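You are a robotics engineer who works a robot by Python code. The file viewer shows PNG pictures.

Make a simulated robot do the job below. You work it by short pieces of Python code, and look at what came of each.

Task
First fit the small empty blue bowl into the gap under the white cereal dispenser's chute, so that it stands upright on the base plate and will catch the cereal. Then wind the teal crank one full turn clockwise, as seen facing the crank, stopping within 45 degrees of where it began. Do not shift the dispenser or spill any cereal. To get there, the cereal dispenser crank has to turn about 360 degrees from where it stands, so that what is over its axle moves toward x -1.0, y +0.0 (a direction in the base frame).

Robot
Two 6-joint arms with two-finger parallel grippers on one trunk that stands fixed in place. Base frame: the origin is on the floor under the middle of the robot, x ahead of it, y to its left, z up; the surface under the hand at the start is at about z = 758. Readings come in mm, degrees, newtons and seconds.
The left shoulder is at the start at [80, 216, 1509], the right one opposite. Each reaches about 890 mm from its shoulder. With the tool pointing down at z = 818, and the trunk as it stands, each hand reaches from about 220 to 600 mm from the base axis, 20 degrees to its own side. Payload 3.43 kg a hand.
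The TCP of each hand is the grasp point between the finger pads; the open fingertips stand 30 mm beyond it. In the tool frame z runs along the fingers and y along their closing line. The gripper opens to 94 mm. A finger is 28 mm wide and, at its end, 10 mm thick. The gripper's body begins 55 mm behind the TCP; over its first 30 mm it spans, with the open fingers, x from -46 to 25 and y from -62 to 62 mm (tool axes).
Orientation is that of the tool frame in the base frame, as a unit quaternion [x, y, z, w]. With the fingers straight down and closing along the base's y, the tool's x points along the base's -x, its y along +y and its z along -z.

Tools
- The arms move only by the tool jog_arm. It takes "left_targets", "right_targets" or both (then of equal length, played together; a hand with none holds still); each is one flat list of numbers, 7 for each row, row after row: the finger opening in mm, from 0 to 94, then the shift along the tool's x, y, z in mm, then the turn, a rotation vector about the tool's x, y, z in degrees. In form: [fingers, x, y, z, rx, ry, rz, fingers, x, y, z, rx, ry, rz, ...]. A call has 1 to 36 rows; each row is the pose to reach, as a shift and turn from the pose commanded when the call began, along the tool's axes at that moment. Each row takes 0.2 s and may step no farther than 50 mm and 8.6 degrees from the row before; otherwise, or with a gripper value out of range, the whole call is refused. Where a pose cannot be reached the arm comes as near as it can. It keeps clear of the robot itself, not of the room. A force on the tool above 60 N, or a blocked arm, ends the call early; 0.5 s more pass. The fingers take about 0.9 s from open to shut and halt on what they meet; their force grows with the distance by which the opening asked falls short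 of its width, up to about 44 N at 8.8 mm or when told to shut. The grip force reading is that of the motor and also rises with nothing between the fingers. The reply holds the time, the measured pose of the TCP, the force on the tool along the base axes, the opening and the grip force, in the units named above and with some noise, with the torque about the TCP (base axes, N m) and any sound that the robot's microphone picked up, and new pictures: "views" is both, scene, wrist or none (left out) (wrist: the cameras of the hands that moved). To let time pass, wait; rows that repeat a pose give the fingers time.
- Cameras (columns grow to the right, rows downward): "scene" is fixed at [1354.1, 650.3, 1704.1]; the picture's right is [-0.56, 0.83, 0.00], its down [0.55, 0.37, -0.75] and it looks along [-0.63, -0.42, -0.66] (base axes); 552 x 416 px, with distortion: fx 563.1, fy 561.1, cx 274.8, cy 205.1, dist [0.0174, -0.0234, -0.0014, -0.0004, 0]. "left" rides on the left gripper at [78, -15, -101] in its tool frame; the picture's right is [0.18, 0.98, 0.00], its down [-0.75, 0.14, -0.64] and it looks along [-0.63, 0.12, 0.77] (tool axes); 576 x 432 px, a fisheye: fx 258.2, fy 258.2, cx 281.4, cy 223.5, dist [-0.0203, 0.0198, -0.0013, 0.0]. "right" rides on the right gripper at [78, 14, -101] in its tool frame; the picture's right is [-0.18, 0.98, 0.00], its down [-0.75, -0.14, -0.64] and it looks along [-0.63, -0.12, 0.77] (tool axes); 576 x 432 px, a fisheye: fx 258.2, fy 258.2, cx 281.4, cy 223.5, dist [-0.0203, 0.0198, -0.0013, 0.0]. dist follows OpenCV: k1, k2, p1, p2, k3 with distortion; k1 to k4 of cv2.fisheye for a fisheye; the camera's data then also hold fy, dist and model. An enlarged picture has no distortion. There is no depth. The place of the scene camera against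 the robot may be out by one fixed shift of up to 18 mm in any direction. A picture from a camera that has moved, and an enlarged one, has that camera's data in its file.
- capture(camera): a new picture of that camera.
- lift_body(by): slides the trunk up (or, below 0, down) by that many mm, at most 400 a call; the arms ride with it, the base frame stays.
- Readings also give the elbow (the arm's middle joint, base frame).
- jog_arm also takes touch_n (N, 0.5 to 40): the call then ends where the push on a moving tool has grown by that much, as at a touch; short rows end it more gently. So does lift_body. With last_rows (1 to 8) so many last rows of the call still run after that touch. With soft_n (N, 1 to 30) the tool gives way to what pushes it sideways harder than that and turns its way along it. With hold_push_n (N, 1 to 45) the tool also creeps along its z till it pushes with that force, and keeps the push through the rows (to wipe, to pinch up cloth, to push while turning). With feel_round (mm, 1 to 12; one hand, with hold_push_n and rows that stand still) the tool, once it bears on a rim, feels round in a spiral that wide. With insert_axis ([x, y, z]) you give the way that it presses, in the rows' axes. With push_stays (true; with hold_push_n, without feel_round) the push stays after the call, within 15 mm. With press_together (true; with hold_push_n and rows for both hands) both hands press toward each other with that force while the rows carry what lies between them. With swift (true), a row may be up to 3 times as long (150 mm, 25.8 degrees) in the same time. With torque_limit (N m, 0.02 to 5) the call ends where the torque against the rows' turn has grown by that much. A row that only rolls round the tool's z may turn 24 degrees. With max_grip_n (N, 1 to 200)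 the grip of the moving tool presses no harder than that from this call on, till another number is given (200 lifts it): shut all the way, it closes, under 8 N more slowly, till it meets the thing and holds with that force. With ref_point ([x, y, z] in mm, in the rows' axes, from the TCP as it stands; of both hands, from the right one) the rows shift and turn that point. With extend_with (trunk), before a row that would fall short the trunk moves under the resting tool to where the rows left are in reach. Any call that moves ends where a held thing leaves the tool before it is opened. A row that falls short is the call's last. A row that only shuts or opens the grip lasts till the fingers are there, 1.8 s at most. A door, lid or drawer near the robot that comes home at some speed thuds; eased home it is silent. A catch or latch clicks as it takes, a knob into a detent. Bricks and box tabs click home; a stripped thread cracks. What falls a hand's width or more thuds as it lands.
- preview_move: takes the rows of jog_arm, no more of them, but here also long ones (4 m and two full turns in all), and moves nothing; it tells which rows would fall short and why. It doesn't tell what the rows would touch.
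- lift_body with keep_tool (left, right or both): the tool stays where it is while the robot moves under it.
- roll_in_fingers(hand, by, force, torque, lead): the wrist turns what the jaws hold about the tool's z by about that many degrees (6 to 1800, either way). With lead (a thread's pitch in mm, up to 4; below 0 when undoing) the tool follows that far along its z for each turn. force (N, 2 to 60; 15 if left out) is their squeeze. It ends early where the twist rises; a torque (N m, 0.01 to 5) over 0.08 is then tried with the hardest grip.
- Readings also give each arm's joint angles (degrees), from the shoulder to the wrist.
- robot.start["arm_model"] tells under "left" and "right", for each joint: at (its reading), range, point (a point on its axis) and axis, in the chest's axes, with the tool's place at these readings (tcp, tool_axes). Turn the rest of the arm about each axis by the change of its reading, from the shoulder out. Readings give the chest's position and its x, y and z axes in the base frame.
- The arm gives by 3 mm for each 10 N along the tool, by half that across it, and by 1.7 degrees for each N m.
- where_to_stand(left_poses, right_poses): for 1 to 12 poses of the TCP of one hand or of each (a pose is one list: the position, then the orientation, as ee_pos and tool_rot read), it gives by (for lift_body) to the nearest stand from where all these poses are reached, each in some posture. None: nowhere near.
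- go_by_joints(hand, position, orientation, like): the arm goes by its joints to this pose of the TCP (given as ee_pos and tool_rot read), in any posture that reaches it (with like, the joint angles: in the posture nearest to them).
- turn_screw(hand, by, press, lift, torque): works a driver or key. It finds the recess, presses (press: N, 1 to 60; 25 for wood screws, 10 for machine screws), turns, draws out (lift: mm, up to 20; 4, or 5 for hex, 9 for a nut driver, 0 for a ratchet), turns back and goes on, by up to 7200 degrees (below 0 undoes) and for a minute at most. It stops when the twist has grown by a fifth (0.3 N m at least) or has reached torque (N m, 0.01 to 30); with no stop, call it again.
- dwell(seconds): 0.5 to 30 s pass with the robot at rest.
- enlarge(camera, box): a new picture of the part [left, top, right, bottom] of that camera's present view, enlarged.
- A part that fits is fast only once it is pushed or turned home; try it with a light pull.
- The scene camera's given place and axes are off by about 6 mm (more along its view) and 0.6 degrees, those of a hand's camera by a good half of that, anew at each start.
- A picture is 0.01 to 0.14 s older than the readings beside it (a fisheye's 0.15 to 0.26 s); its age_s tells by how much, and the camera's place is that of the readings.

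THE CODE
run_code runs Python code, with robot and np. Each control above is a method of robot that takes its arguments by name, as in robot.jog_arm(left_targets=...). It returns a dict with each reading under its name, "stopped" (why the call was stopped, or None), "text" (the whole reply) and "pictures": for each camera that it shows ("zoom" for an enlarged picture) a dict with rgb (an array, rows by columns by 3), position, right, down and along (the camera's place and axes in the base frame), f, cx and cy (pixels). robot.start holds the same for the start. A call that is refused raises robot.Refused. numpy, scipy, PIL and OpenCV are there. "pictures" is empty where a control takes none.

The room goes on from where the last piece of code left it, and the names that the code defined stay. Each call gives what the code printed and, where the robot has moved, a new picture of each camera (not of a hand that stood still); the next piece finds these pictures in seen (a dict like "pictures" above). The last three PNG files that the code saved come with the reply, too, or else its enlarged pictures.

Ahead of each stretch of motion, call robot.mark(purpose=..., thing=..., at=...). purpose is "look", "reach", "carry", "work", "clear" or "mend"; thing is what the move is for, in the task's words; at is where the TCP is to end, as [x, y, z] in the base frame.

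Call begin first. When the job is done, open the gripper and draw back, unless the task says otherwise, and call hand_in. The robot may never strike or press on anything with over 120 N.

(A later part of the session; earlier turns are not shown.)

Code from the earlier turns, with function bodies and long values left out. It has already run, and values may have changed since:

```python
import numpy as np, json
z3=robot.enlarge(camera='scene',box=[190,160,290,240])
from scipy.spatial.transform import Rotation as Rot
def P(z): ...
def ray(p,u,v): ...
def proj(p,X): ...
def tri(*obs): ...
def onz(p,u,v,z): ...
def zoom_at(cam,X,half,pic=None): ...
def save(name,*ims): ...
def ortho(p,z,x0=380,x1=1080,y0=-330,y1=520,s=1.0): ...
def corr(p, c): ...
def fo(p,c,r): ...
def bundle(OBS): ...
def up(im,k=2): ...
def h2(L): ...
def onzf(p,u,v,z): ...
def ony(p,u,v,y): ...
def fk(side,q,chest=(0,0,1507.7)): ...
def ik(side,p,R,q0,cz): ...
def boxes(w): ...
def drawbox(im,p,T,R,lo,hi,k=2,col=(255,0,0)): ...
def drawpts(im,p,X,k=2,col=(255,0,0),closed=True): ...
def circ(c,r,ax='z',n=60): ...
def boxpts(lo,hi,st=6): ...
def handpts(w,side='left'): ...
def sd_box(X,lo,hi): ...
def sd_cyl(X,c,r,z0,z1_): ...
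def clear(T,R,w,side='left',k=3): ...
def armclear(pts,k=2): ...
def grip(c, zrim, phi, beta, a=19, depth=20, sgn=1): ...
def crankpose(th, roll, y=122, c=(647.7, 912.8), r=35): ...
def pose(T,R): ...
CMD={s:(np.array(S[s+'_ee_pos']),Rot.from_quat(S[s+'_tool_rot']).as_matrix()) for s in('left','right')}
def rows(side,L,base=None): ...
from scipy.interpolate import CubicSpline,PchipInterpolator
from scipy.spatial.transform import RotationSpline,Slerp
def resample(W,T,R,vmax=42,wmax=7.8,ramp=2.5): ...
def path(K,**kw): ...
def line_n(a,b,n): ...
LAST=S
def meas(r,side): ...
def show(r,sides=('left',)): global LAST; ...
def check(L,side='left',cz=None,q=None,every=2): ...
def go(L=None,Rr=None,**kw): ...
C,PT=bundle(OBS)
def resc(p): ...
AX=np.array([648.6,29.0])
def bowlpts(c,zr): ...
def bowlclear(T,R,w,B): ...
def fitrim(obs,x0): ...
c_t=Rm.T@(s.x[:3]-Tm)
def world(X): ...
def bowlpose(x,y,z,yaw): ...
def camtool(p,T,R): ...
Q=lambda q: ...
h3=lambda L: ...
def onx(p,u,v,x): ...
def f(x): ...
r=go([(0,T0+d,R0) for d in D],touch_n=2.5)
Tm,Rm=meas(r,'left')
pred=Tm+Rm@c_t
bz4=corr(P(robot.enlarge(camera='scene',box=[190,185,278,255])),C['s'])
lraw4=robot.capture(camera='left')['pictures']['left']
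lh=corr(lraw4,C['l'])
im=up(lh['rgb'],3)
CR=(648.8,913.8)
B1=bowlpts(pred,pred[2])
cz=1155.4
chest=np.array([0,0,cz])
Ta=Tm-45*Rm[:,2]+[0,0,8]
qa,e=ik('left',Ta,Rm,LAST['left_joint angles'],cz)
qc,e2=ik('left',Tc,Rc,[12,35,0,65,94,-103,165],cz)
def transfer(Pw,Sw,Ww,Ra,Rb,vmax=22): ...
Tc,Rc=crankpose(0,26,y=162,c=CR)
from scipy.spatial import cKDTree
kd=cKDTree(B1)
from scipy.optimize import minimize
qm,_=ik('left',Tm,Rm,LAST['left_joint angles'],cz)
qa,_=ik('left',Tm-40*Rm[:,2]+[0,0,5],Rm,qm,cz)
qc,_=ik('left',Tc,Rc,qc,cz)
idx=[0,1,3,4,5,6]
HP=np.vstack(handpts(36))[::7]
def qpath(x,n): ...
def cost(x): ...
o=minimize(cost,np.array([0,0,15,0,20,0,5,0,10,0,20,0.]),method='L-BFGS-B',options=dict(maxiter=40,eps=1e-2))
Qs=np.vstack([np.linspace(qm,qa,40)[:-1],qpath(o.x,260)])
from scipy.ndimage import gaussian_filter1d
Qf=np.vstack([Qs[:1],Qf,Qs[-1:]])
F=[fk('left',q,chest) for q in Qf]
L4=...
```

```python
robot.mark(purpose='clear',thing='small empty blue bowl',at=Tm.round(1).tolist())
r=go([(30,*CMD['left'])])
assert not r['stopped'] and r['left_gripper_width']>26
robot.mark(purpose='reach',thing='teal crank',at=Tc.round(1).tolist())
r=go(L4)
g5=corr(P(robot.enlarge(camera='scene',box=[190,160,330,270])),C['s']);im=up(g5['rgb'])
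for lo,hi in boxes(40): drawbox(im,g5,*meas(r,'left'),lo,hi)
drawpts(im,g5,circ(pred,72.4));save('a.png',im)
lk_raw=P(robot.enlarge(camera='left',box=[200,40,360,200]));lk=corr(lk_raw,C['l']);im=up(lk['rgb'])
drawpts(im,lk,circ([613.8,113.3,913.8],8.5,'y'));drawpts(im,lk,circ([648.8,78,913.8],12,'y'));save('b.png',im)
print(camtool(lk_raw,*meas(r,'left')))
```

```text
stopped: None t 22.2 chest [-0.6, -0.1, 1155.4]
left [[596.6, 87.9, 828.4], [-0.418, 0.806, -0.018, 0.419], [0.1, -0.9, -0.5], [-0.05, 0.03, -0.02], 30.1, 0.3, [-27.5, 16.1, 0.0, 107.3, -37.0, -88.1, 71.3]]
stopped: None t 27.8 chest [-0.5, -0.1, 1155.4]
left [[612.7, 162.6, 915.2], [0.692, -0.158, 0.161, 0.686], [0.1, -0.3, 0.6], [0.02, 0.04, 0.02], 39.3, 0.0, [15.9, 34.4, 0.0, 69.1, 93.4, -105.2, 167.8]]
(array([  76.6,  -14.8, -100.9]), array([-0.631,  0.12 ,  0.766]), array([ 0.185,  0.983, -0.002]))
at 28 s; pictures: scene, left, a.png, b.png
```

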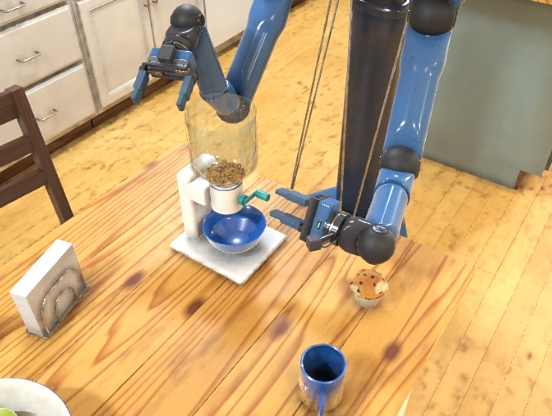

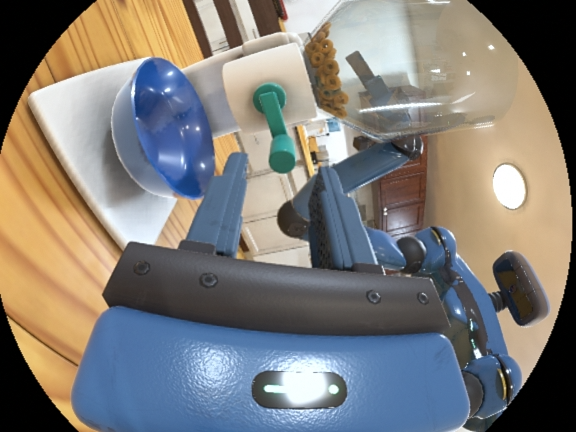

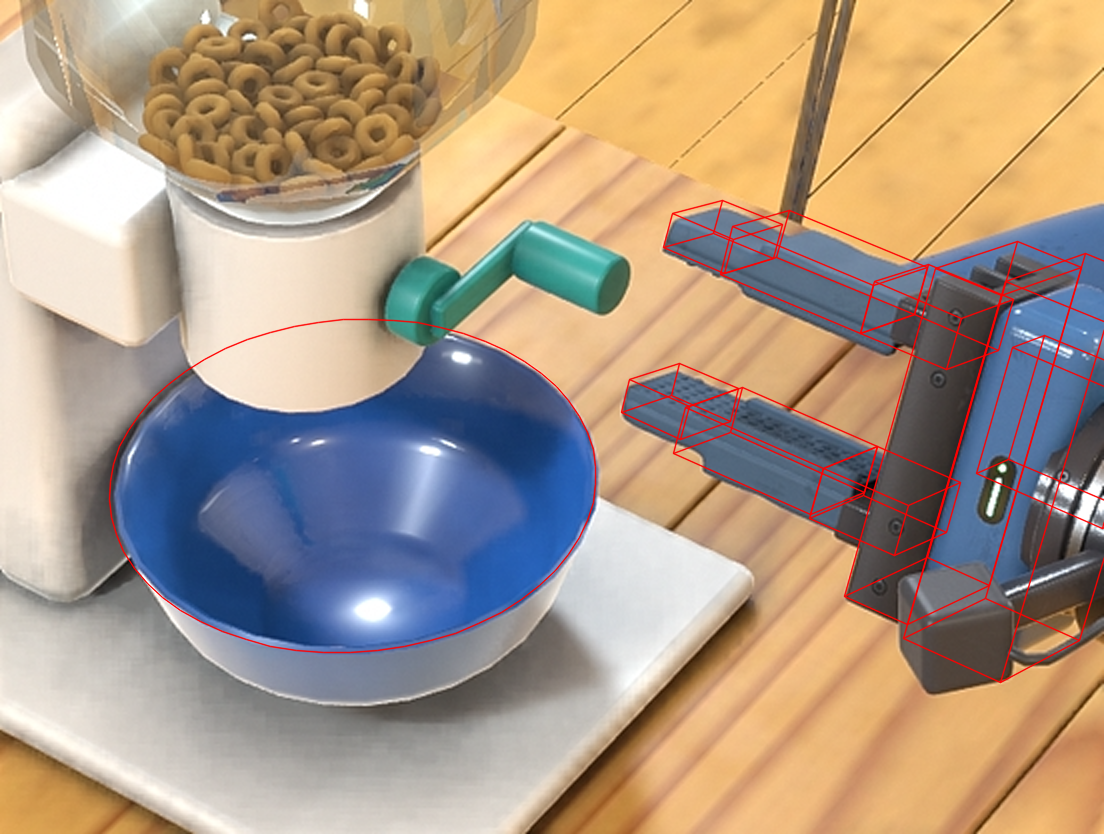

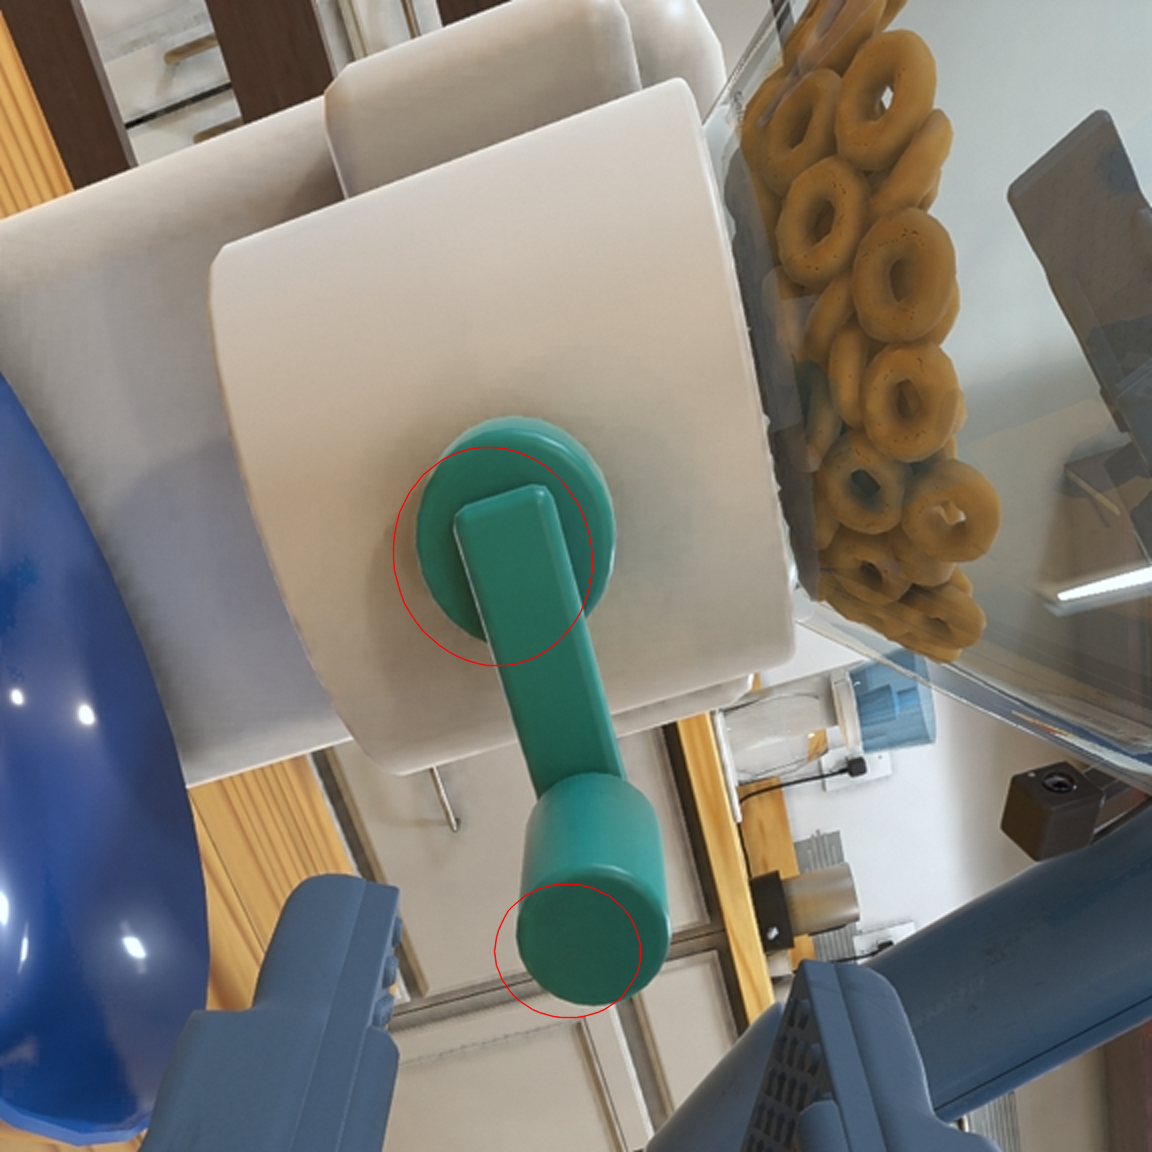

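```python
Tm,Rm=meas(r,'left')
lk2_raw=P(robot.enlarge(camera='left',box=[190,70,390,260]));lk2=corr(lk2_raw,C['l']);im=up(lk2['rgb'])
w=39.3
for sg in(1,-1): drawbox(im,lk2,Tm,Rm,[-13,min(sg*w/2,sg*(w/2+10)),10],[13,max(sg*w/2,sg*(w/2+10)),30])
save('a.png',im)
g6=corr(P(robot.enlarge(camera='scene',box=[232,172,312,232])),C['s']);im=up(g6['rgb'])
for sg in(1,-1): drawbox(im,g6,Tm,Rm,[-13,min(sg*w/2,sg*(w/2+10)),10],[13,max(sg*w/2,sg*(w/2+10)),30])
he=tri((lk,*h2([(593,936)])[0]),(corr(P(z3),C['s']),422,196));print('handle end',he)
hub=tri((lk,*h2([(513,535)])[0]),(corr(P(z3),C['s']),*h2([(604,423)])[0]));print('hub face',hub)
drawpts(im,g6,circ(he[0],8.7,'y'));drawpts(im,g6,circ(hub[0],12,'y'));save('b.png',im)
print(CMD['left'][0],Tm,fk('left',r['left_joint angles'],np.array(r['chest position']))[0])
```

```text
handle end (array([616.6, 115.8, 917.4]), [0.4, 0.4])
hub face (array([651.5,  80.4, 917.1]), [0.3, 0.3])
[613.8 162.  913.8] [612.7 162.6 915.2] [611.83028363 161.92391462 914.67069657]
at 28 s; pictures: a.png, b.png
```

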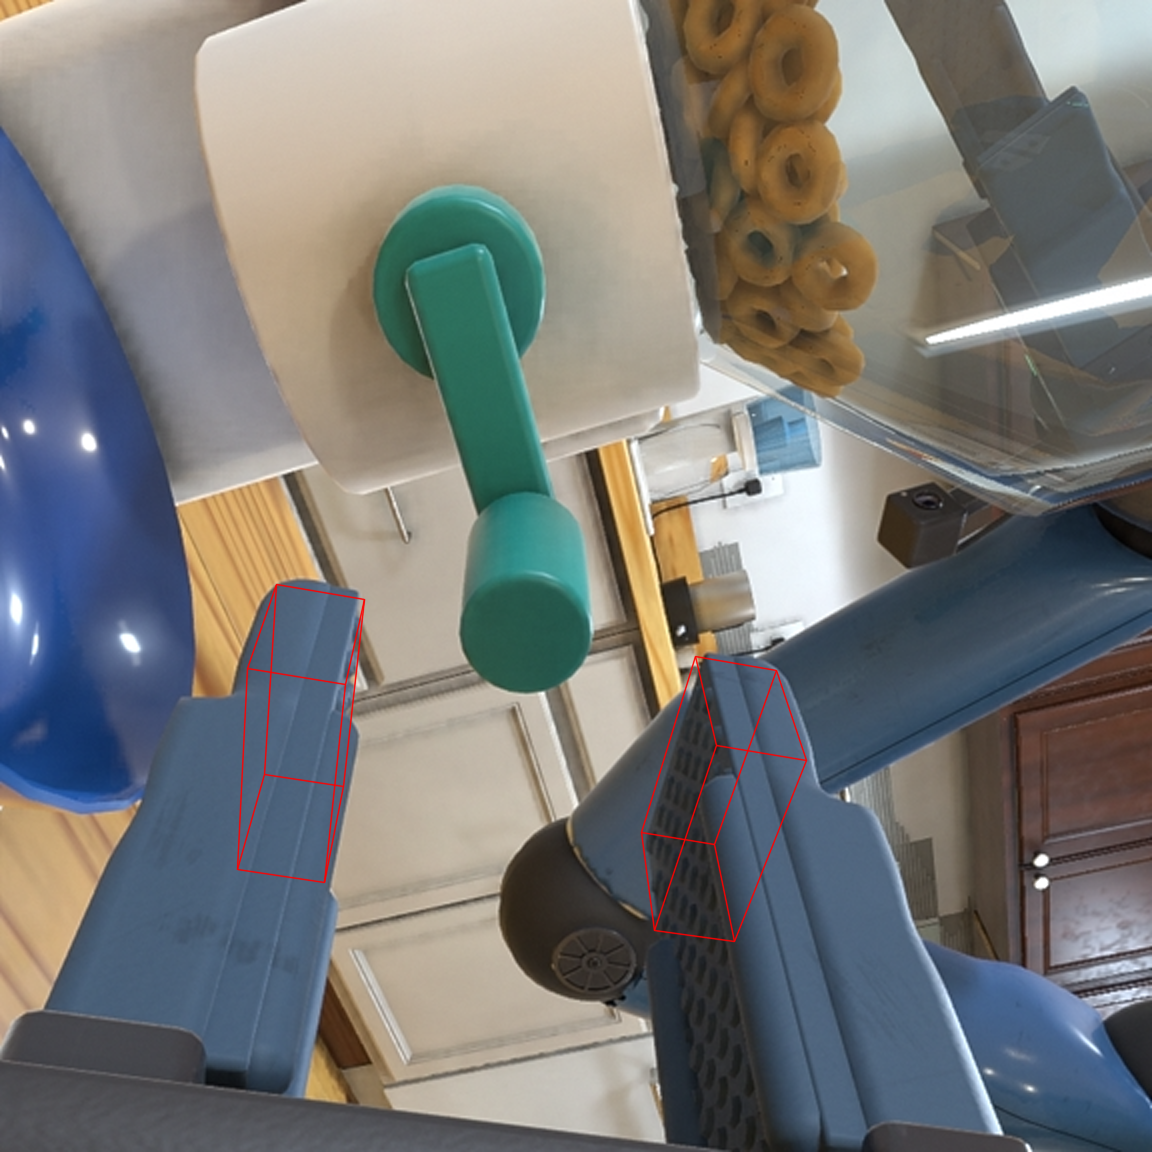

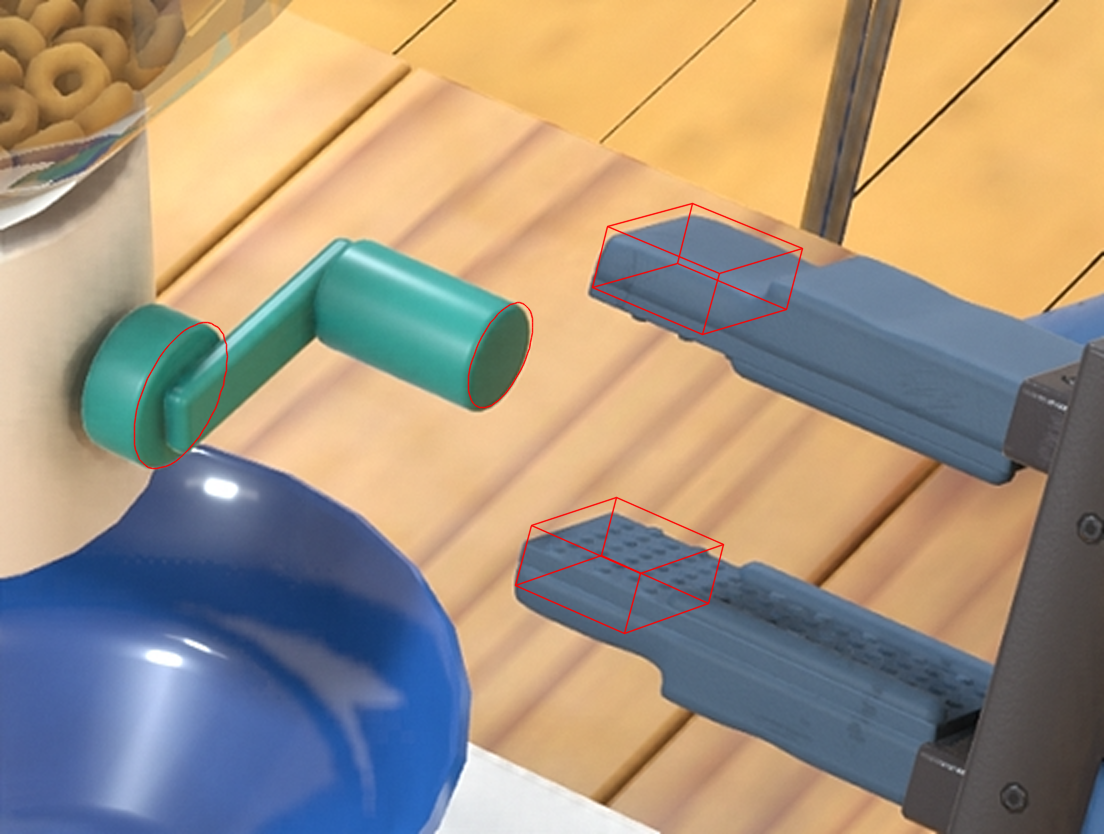

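```python
CR=(651,916);YG=121;WG=20
def wind(th):
    T,R=crankpose(th,26+th*332/362,y=YG,c=CR)
    return (WG,T,Rot.from_euler('x',3*max(0,np.sin(np.radians(th)))**2,degrees=True).as_matrix()@R)
Tw=wind(0)[1]
L5=path([(39,*CMD['left']),(32,Tw+[0,24,0],Rc),(27,Tw,Rc)],vmax=11,ramp=2);L5[-1]=wind(0);L5.append(wind(0))
def arc(a,b,**kw):
    X=[wind(t) for t in np.linspace(a,b,300)]
    return resample(np.full(300,WG),np.array([x[1] for x in X]),np.array([x[2] for x in X]),**kw)
W1=arc(0,80,wmax=7.6,ramp=1.5);W2=arc(80,362,wmax=7.7,ramp=1.5);print(len(L5),len(W1),len(W2))
q=check(W1+W2,every=4)
print(robot.preview_move(left_targets=rows('left',L5+W1+W2[:12]))['text'])
```

```text
7 12 36
0 [616. 121. 914.] [  12.   33.   71.   93. -101.  166.] 0.0 [('crank', -1.6), ('body', 26.9)] [('muffin', 43)]
4 [621. 121. 897.] [  12.   34.   67.   91. -101.  135.] 0.0 [('crank', -7.1), ('body', 26.1)] [('muffin', 31)]
8 [635. 121. 885.] [  11.   37.   61.   89. -101.  104.] 0.0 [('crank', 1.8), ('body', 25.5)] [('muffin', 25)]
12 [647. 121. 881.] [  11.   39.   56.   88. -101.   83.] 0.0 [('crank', 12.2), ('body', 25.4)] [('muffin', 24)]
16 [666. 121. 884.] [  11.   44.   48.   88. -101.   50.] 0.0 [('crank', 11.9), ('body', 25.9)] [('muffin', 28)]
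20 [681. 121. 897.] [  10.   48.   42.   89. -100.   18.] 0.0 [('crank', 15.1), ('body', 27.4)] [('muffin', 37)]
24 [686. 121. 916.] [  10.   49.   42.   90. -100.  -10.] 0.0 [('crank', 14.8), ('body', 29.1)] [('muffin', 50)]
28 [680. 121. 935.] [  10.   47.   49.   91. -100.  -35.] 0.0 [('crank', 14.2), ('hopper', 18.9)] [('muffin', 62)]
32 [666. 121. 948.] [  11.   44.   58.   92. -100.  -59.] 0.0 [('hopper', 8.8), ('crank', 16.2)] [('muffin', 68)]
36 [646. 121. 951.] [  11.   40.   65.   93. -101.  -85.] 0.0 [('crank', 7.9), ('hopper', 9.5)] [('muffin', 70)]
40 [628. 121. 943.] [  11.   36.   70.   93. -101. -114.] 0.0 [('crank', -3.0), ('hopper', 10.8)] [('muffin', 65)]
44 [618. 121. 926.] [  12.   34.   72.   93. -101. -145.] 0.0 [('crank', -6.2), ('hopper', 25.1)] [('muffin', 53)]
47 [616. 121. 915.] [  12.   33.   71.   93. -101. -164.] 0.0 [('crank', -0.1), ('body', 28.5)] [('muffin', 43)]
every row is in reach
at 28 s; pictures: scene
```

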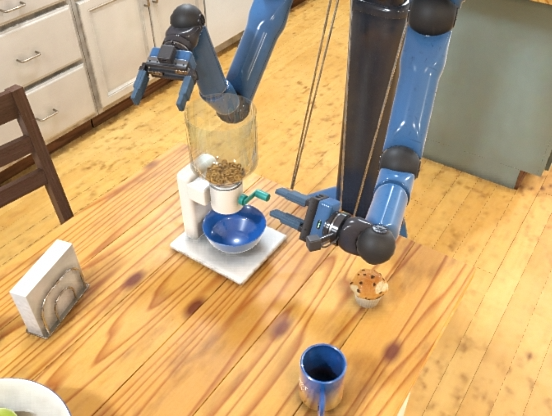

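```python
def rows(side,L,base=None):
    T0,R0=base or CMD[side];out=[];prev=np.zeros(3)
    for w,T,R in L:
        v=Rot.from_matrix(R0.T@R).as_rotvec();n=np.linalg.norm(v)
        if n>1e-6:
            v2=v*(n-2*np.pi)/n
            if np.linalg.norm(v2-prev)<np.linalg.norm(v-prev): v=v2
        prev=v
        out+=[float(w)]+list(map(float,R0.T@(np.array(T)-T0)))+list(map(float,np.degrees(v)))
    return out
robot.mark(purpose='reach',thing='teal crank',at=Tw.round(1).tolist())
r=go(L5)
a=robot.enlarge(camera='left',box=[200,80,370,240]);b=robot.enlarge(camera='scene',box=[215,165,305,235])
```

```text
stopped: None t 29.2 chest [-0.5, -0.1, 1155.4]
left [[614.3, 121.5, 915.1], [0.689, -0.16, 0.162, 0.688], [0.8, 0.1, 0.5], [-0.01, 0.01, -0.01], 20.3, 0.0, [11.7, 33.0, 0.0, 71.6, 92.8, -101.1, 168.6]]
at 29 s; pictures: scene, left, 079_zoom.png, 080_zoom.png
```

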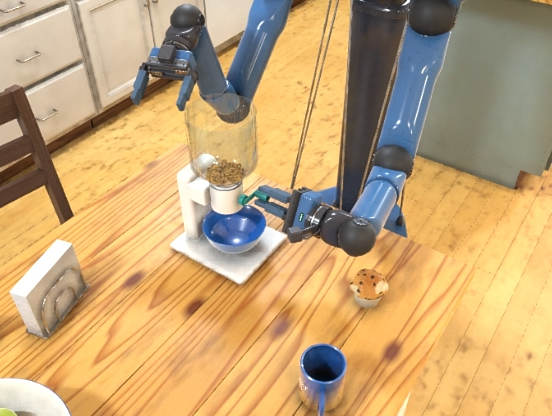

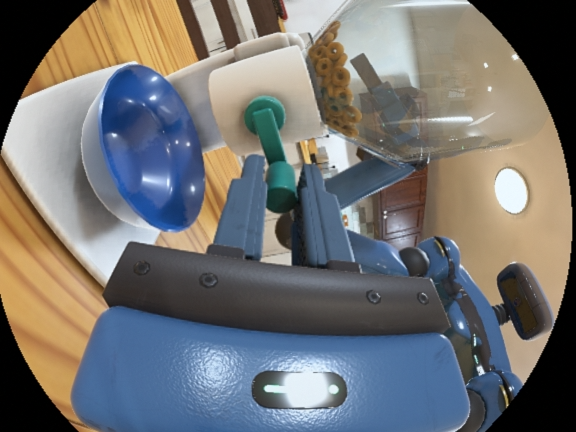

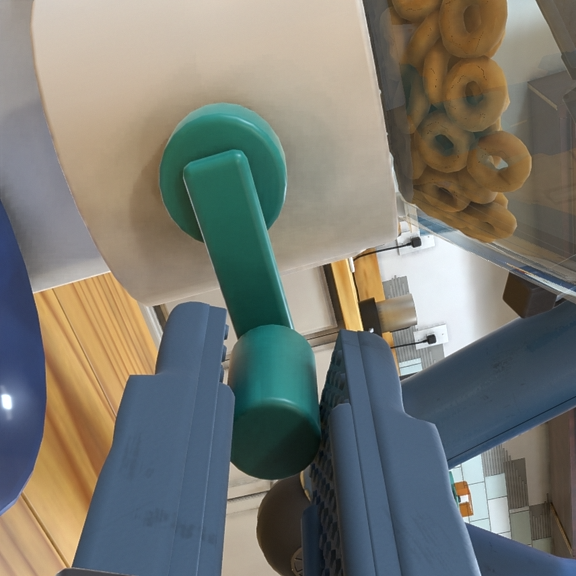

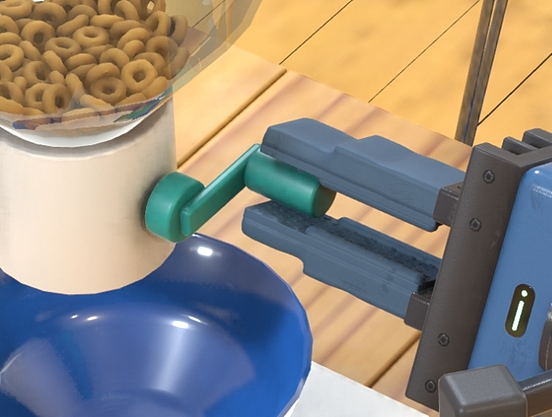

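```python
robot.mark(purpose='work',thing='teal crank',at=W2[-1][1].round(1).tolist())
r=go(W1,touch_n=8);print([l for l in r['text'].split('\n') if 'sound' in l or 'allow' in l])
def status(name='a.png'):
    p=corr(P(robot.enlarge(camera='scene',box=[160,165,315,290])),C['s']);im=up(p['rgb'])
    drawbox(im,p,np.zeros(3),np.eye(3),[558.5,-81,755.5],[738.5,129,765.5]);save(name,im)
status();save('b.png',P(robot.enlarge(camera='left',box=[200,80,370,240]))['rgb'])
```

```text
stopped: None t 32.1 chest [-0.6, 0.0, 1155.4]
left [[644.5, 121.0, 880.7], [-0.47, 0.551, -0.528, -0.444], [-0.7, 0.0, 0.0], [0.02, -0.01, -0.03], 20.3, 0.1, [11.2, 38.3, 0.0, 57.7, 88.3, -101.0, 86.1]]
["left joints allow a turn about the tool's z of: [250.0, -80.0]"]
at 32 s; pictures: scene, left, a.png, b.png
```

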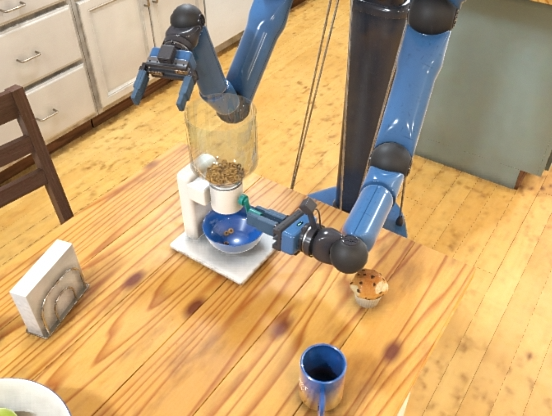

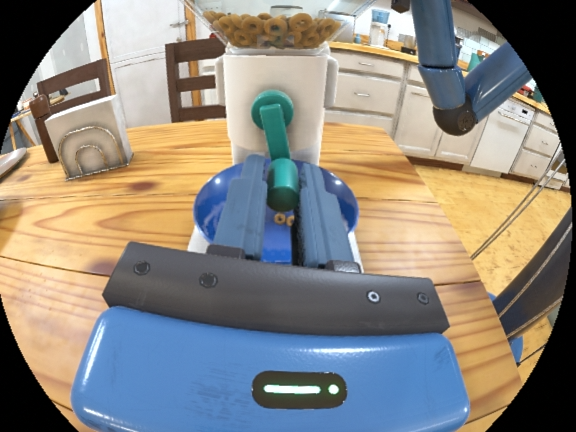

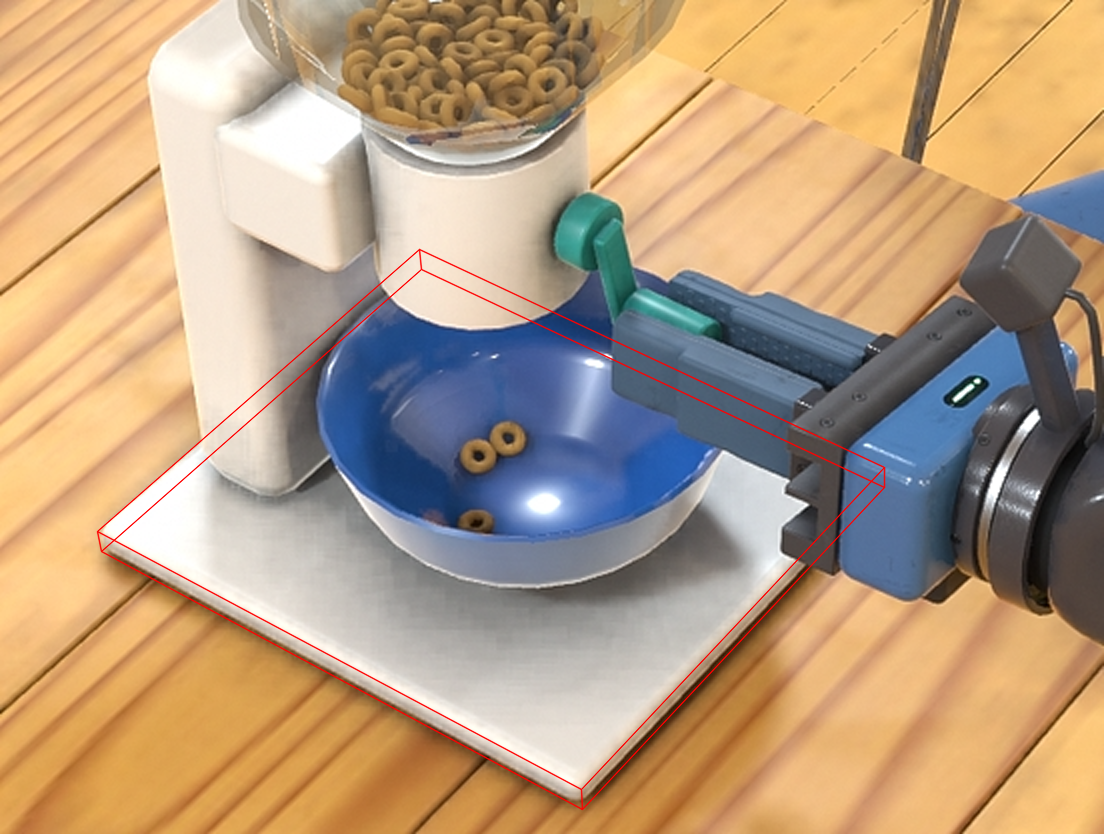

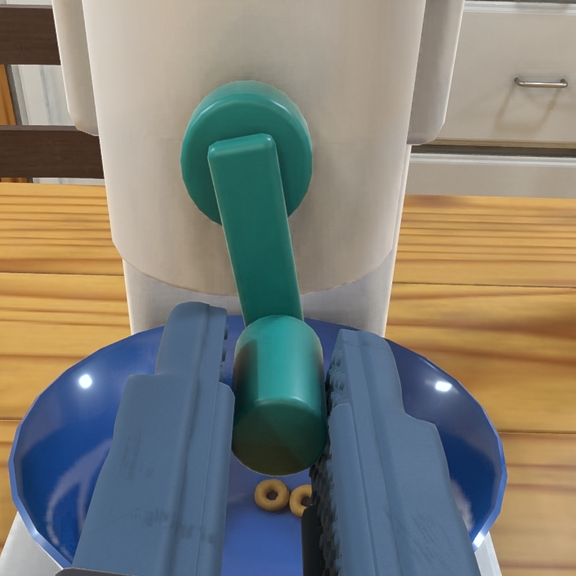

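```python
pv=robot.preview_move(left_targets=rows('left',W2))['text'];print(pv)
assert 'every row is in reach' in pv
r=go(W2,touch_n=8);print([l for l in r['text'].split('\n') if 'sound' in l or 'allow' in l])
status();save('b.png',P(robot.enlarge(camera='left',box=[200,80,370,240]))['rgb'])
```

```text
every row is in reach
stopped: None t 39.8 chest [-0.6, -0.1, 1155.4]
left [[615.4, 121.3, 913.2], [0.708, 0.015, -0.01, 0.706], [0.7, 0.1, -0.2], [0.0, -0.02, 0.02], 20.3, 0.5, [11.7, 32.9, 0.0, 71.5, 92.7, -101.1, -163.3]]
["left joints allow a turn about the tool's z of: [0.0, -330.0]"]
at 40 s; pictures: scene, left, a.png, b.png
```

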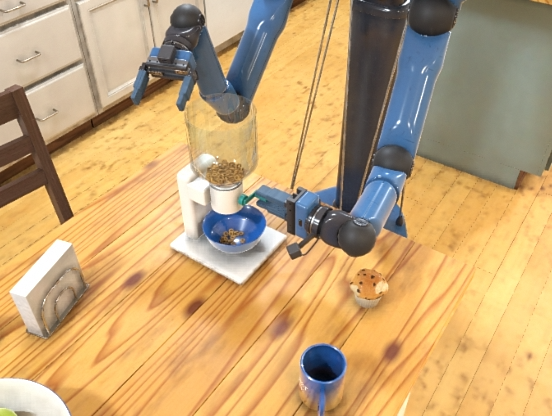

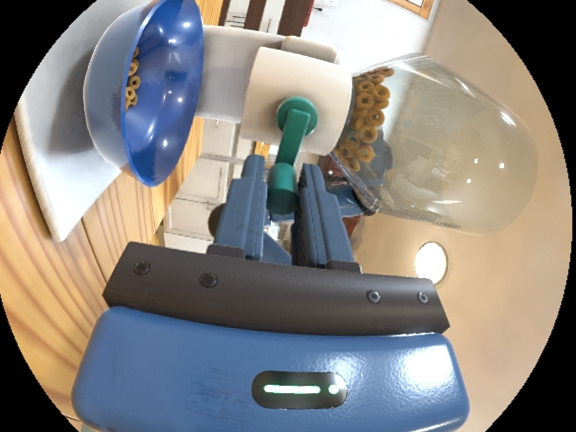

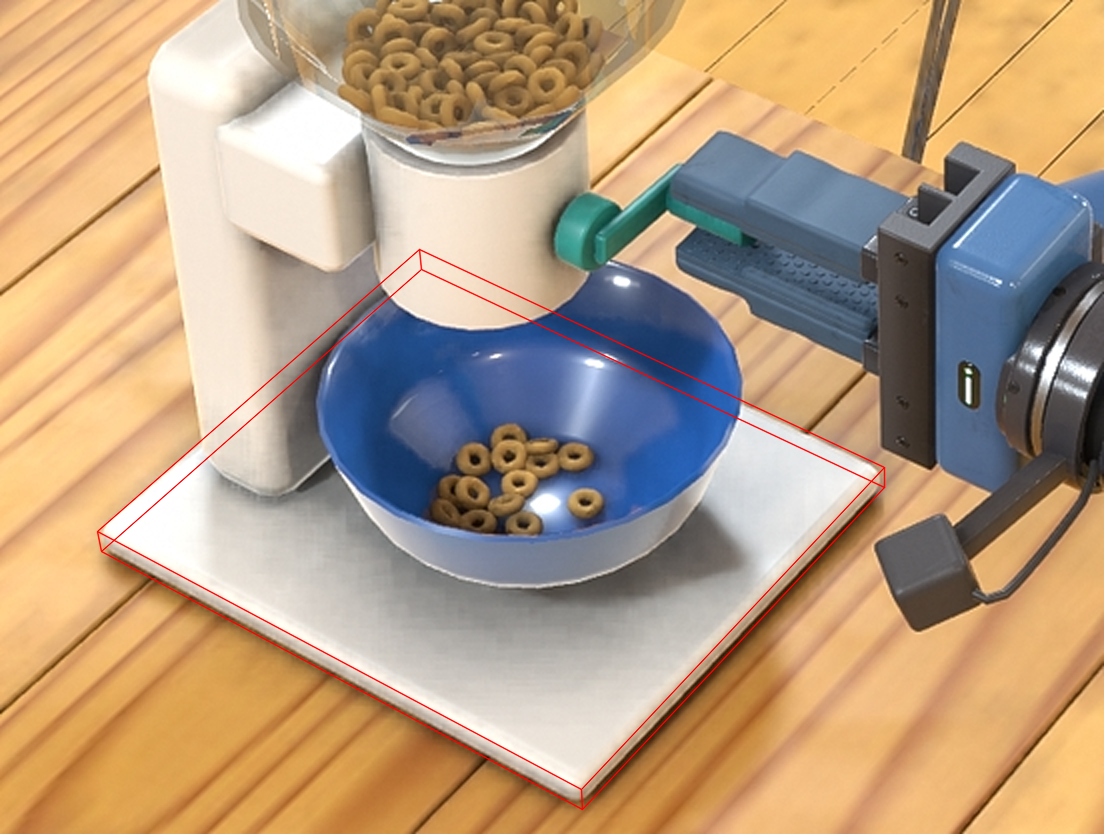

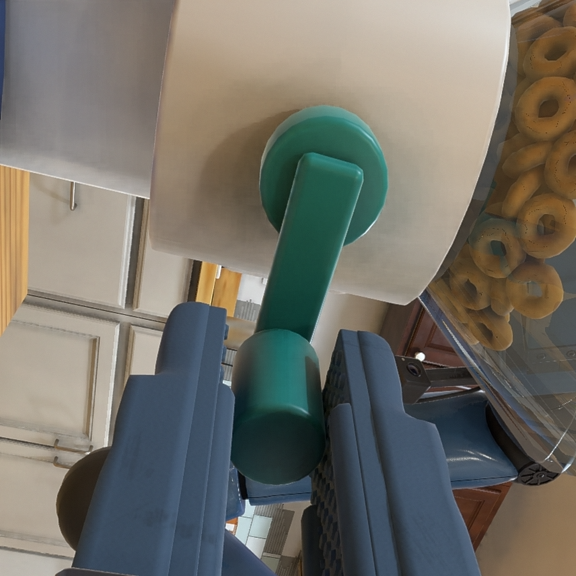

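```python
T0,R0=CMD['left'];Te=T0+[-8,100,45]
L6=[(36,T0,R0)]+path([(36,T0,R0),(42,T0+[0,38,0],R0),(80,Te,R0)],vmax=22,ramp=2.5)
check(L6,every=2)
pv=robot.preview_move(left_targets=rows('left',L6))['text'];print(pv)
assert 'every row is in reach' in pv
robot.mark(purpose='clear',thing='teal crank',at=Te.round(1).tolist())
r=go(L6)
status()
zf=P(robot.enlarge(camera='scene',box=[190,160,290,240]));save('b.png',P(z3)['rgb'],zf['rgb'])
save('c.png',up(P(robot.enlarge(camera='scene',box=[60,130,420,400]))['rgb']))
```

```text
0 [616. 121. 915.] [  12.   33.   71.   93. -101. -164.] 0.0 [('crank', 7.8), ('hopper', 25.4)] [('muffin', 43)]
2 [616. 138. 915.] [  13.   34.   69.   93. -103. -164.] 0.0 [('crank', 9.2), ('hopper', 38.0)] [('muffin', 38)]
4 [615. 179. 920.] [  17.   36.   67.   94. -107. -165.] 0.0 [('crank', 37.1), ('muffin', 48.8)] [('muffin', 40)]
6 [610. 211. 946.] [  21.   38.   68.   96. -110. -161.] 0.0 [('crank', 67.0), ('muffin', 75.6)] [('muffin', 67)]
8 [608. 221. 960.] [  22.   39.   69.   97. -111. -159.] 0.0 [('crank', 77.0), ('muffin', 83.8)] [('muffin', 80)]
every row is in reach
stopped: None t 42.7 chest [-0.6, 0.0, 1155.4]
left [[606.2, 221.0, 959.4], [0.707, 0.013, -0.007, 0.707], [-0.6, 0.2, 0.7], [0.03, 0.01, 0.03], 78.6, 0.0, [21.9, 38.0, 0.0, 70.8, 97.1, -110.2, -158.3]]
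at 43 s; pictures: scene, left, a.png, b.png, c.png
```

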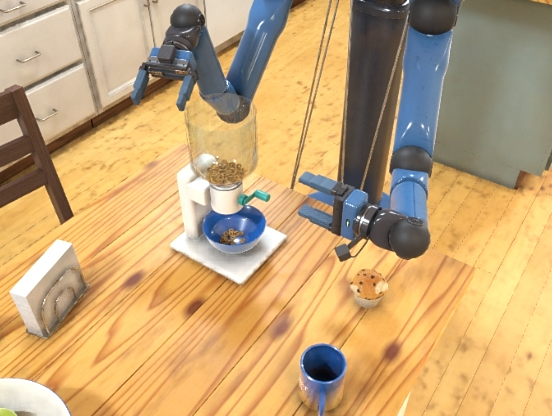

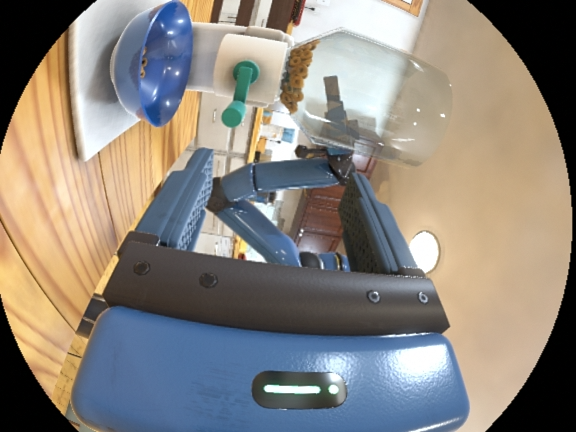

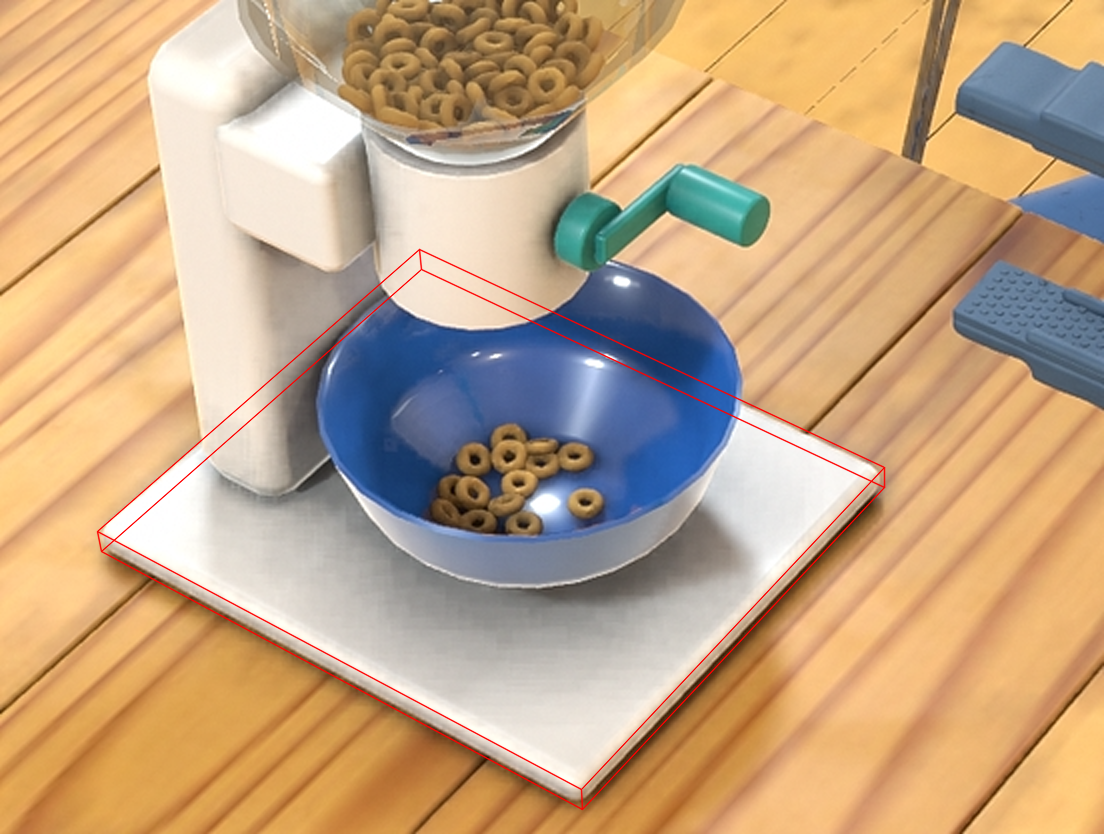

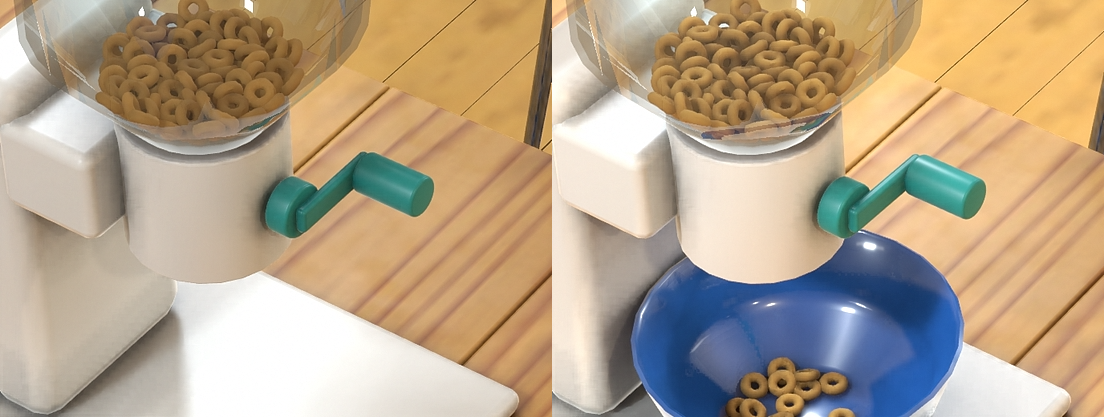

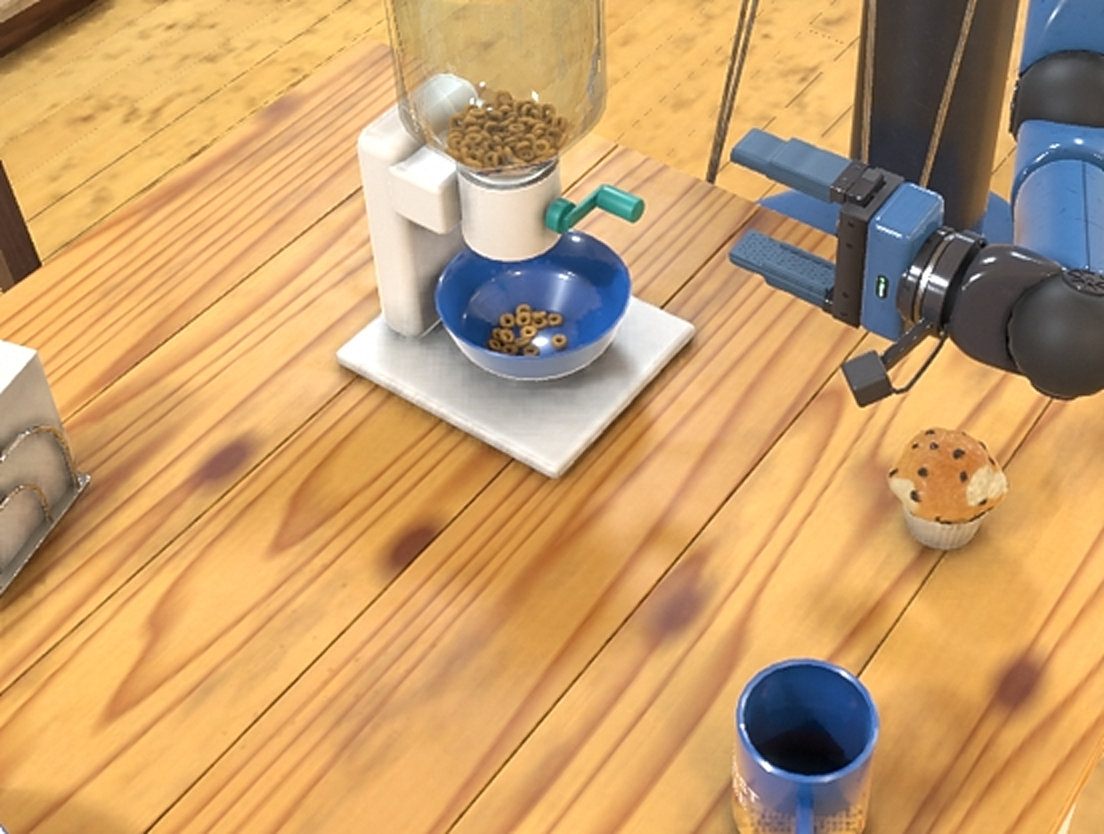

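```python
a=robot.enlarge(camera='left',box=[65,0,235,170]);b=robot.enlarge(camera='right',box=[250,0,480,90])
```

```text
at 43 s; pictures: 097_zoom.png, 098_zoom.png
```

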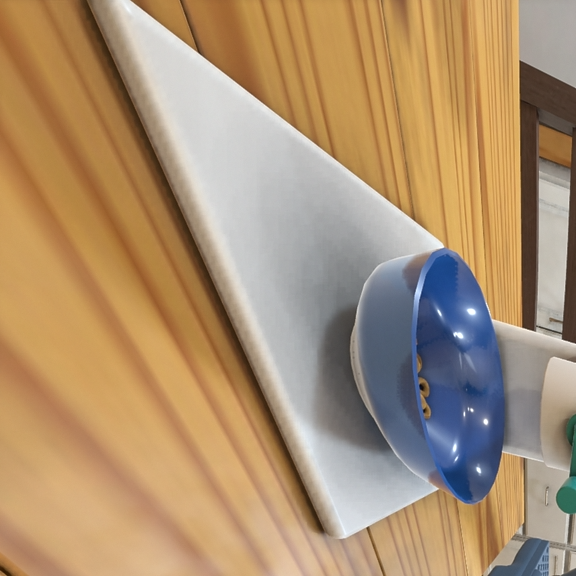

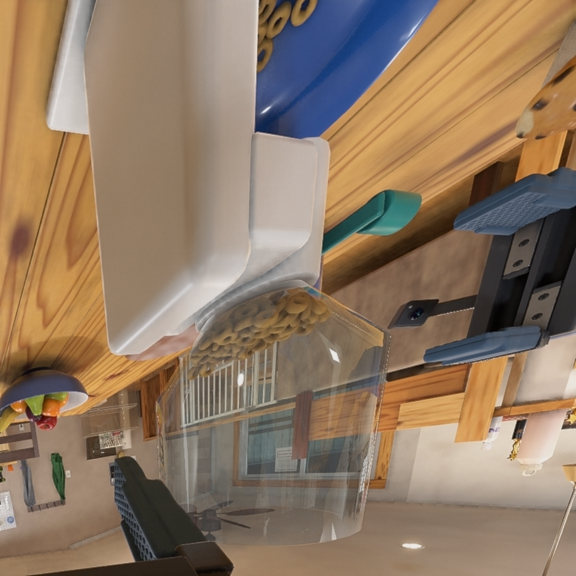

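Request:
hand_in()

```text
Handed in.
```

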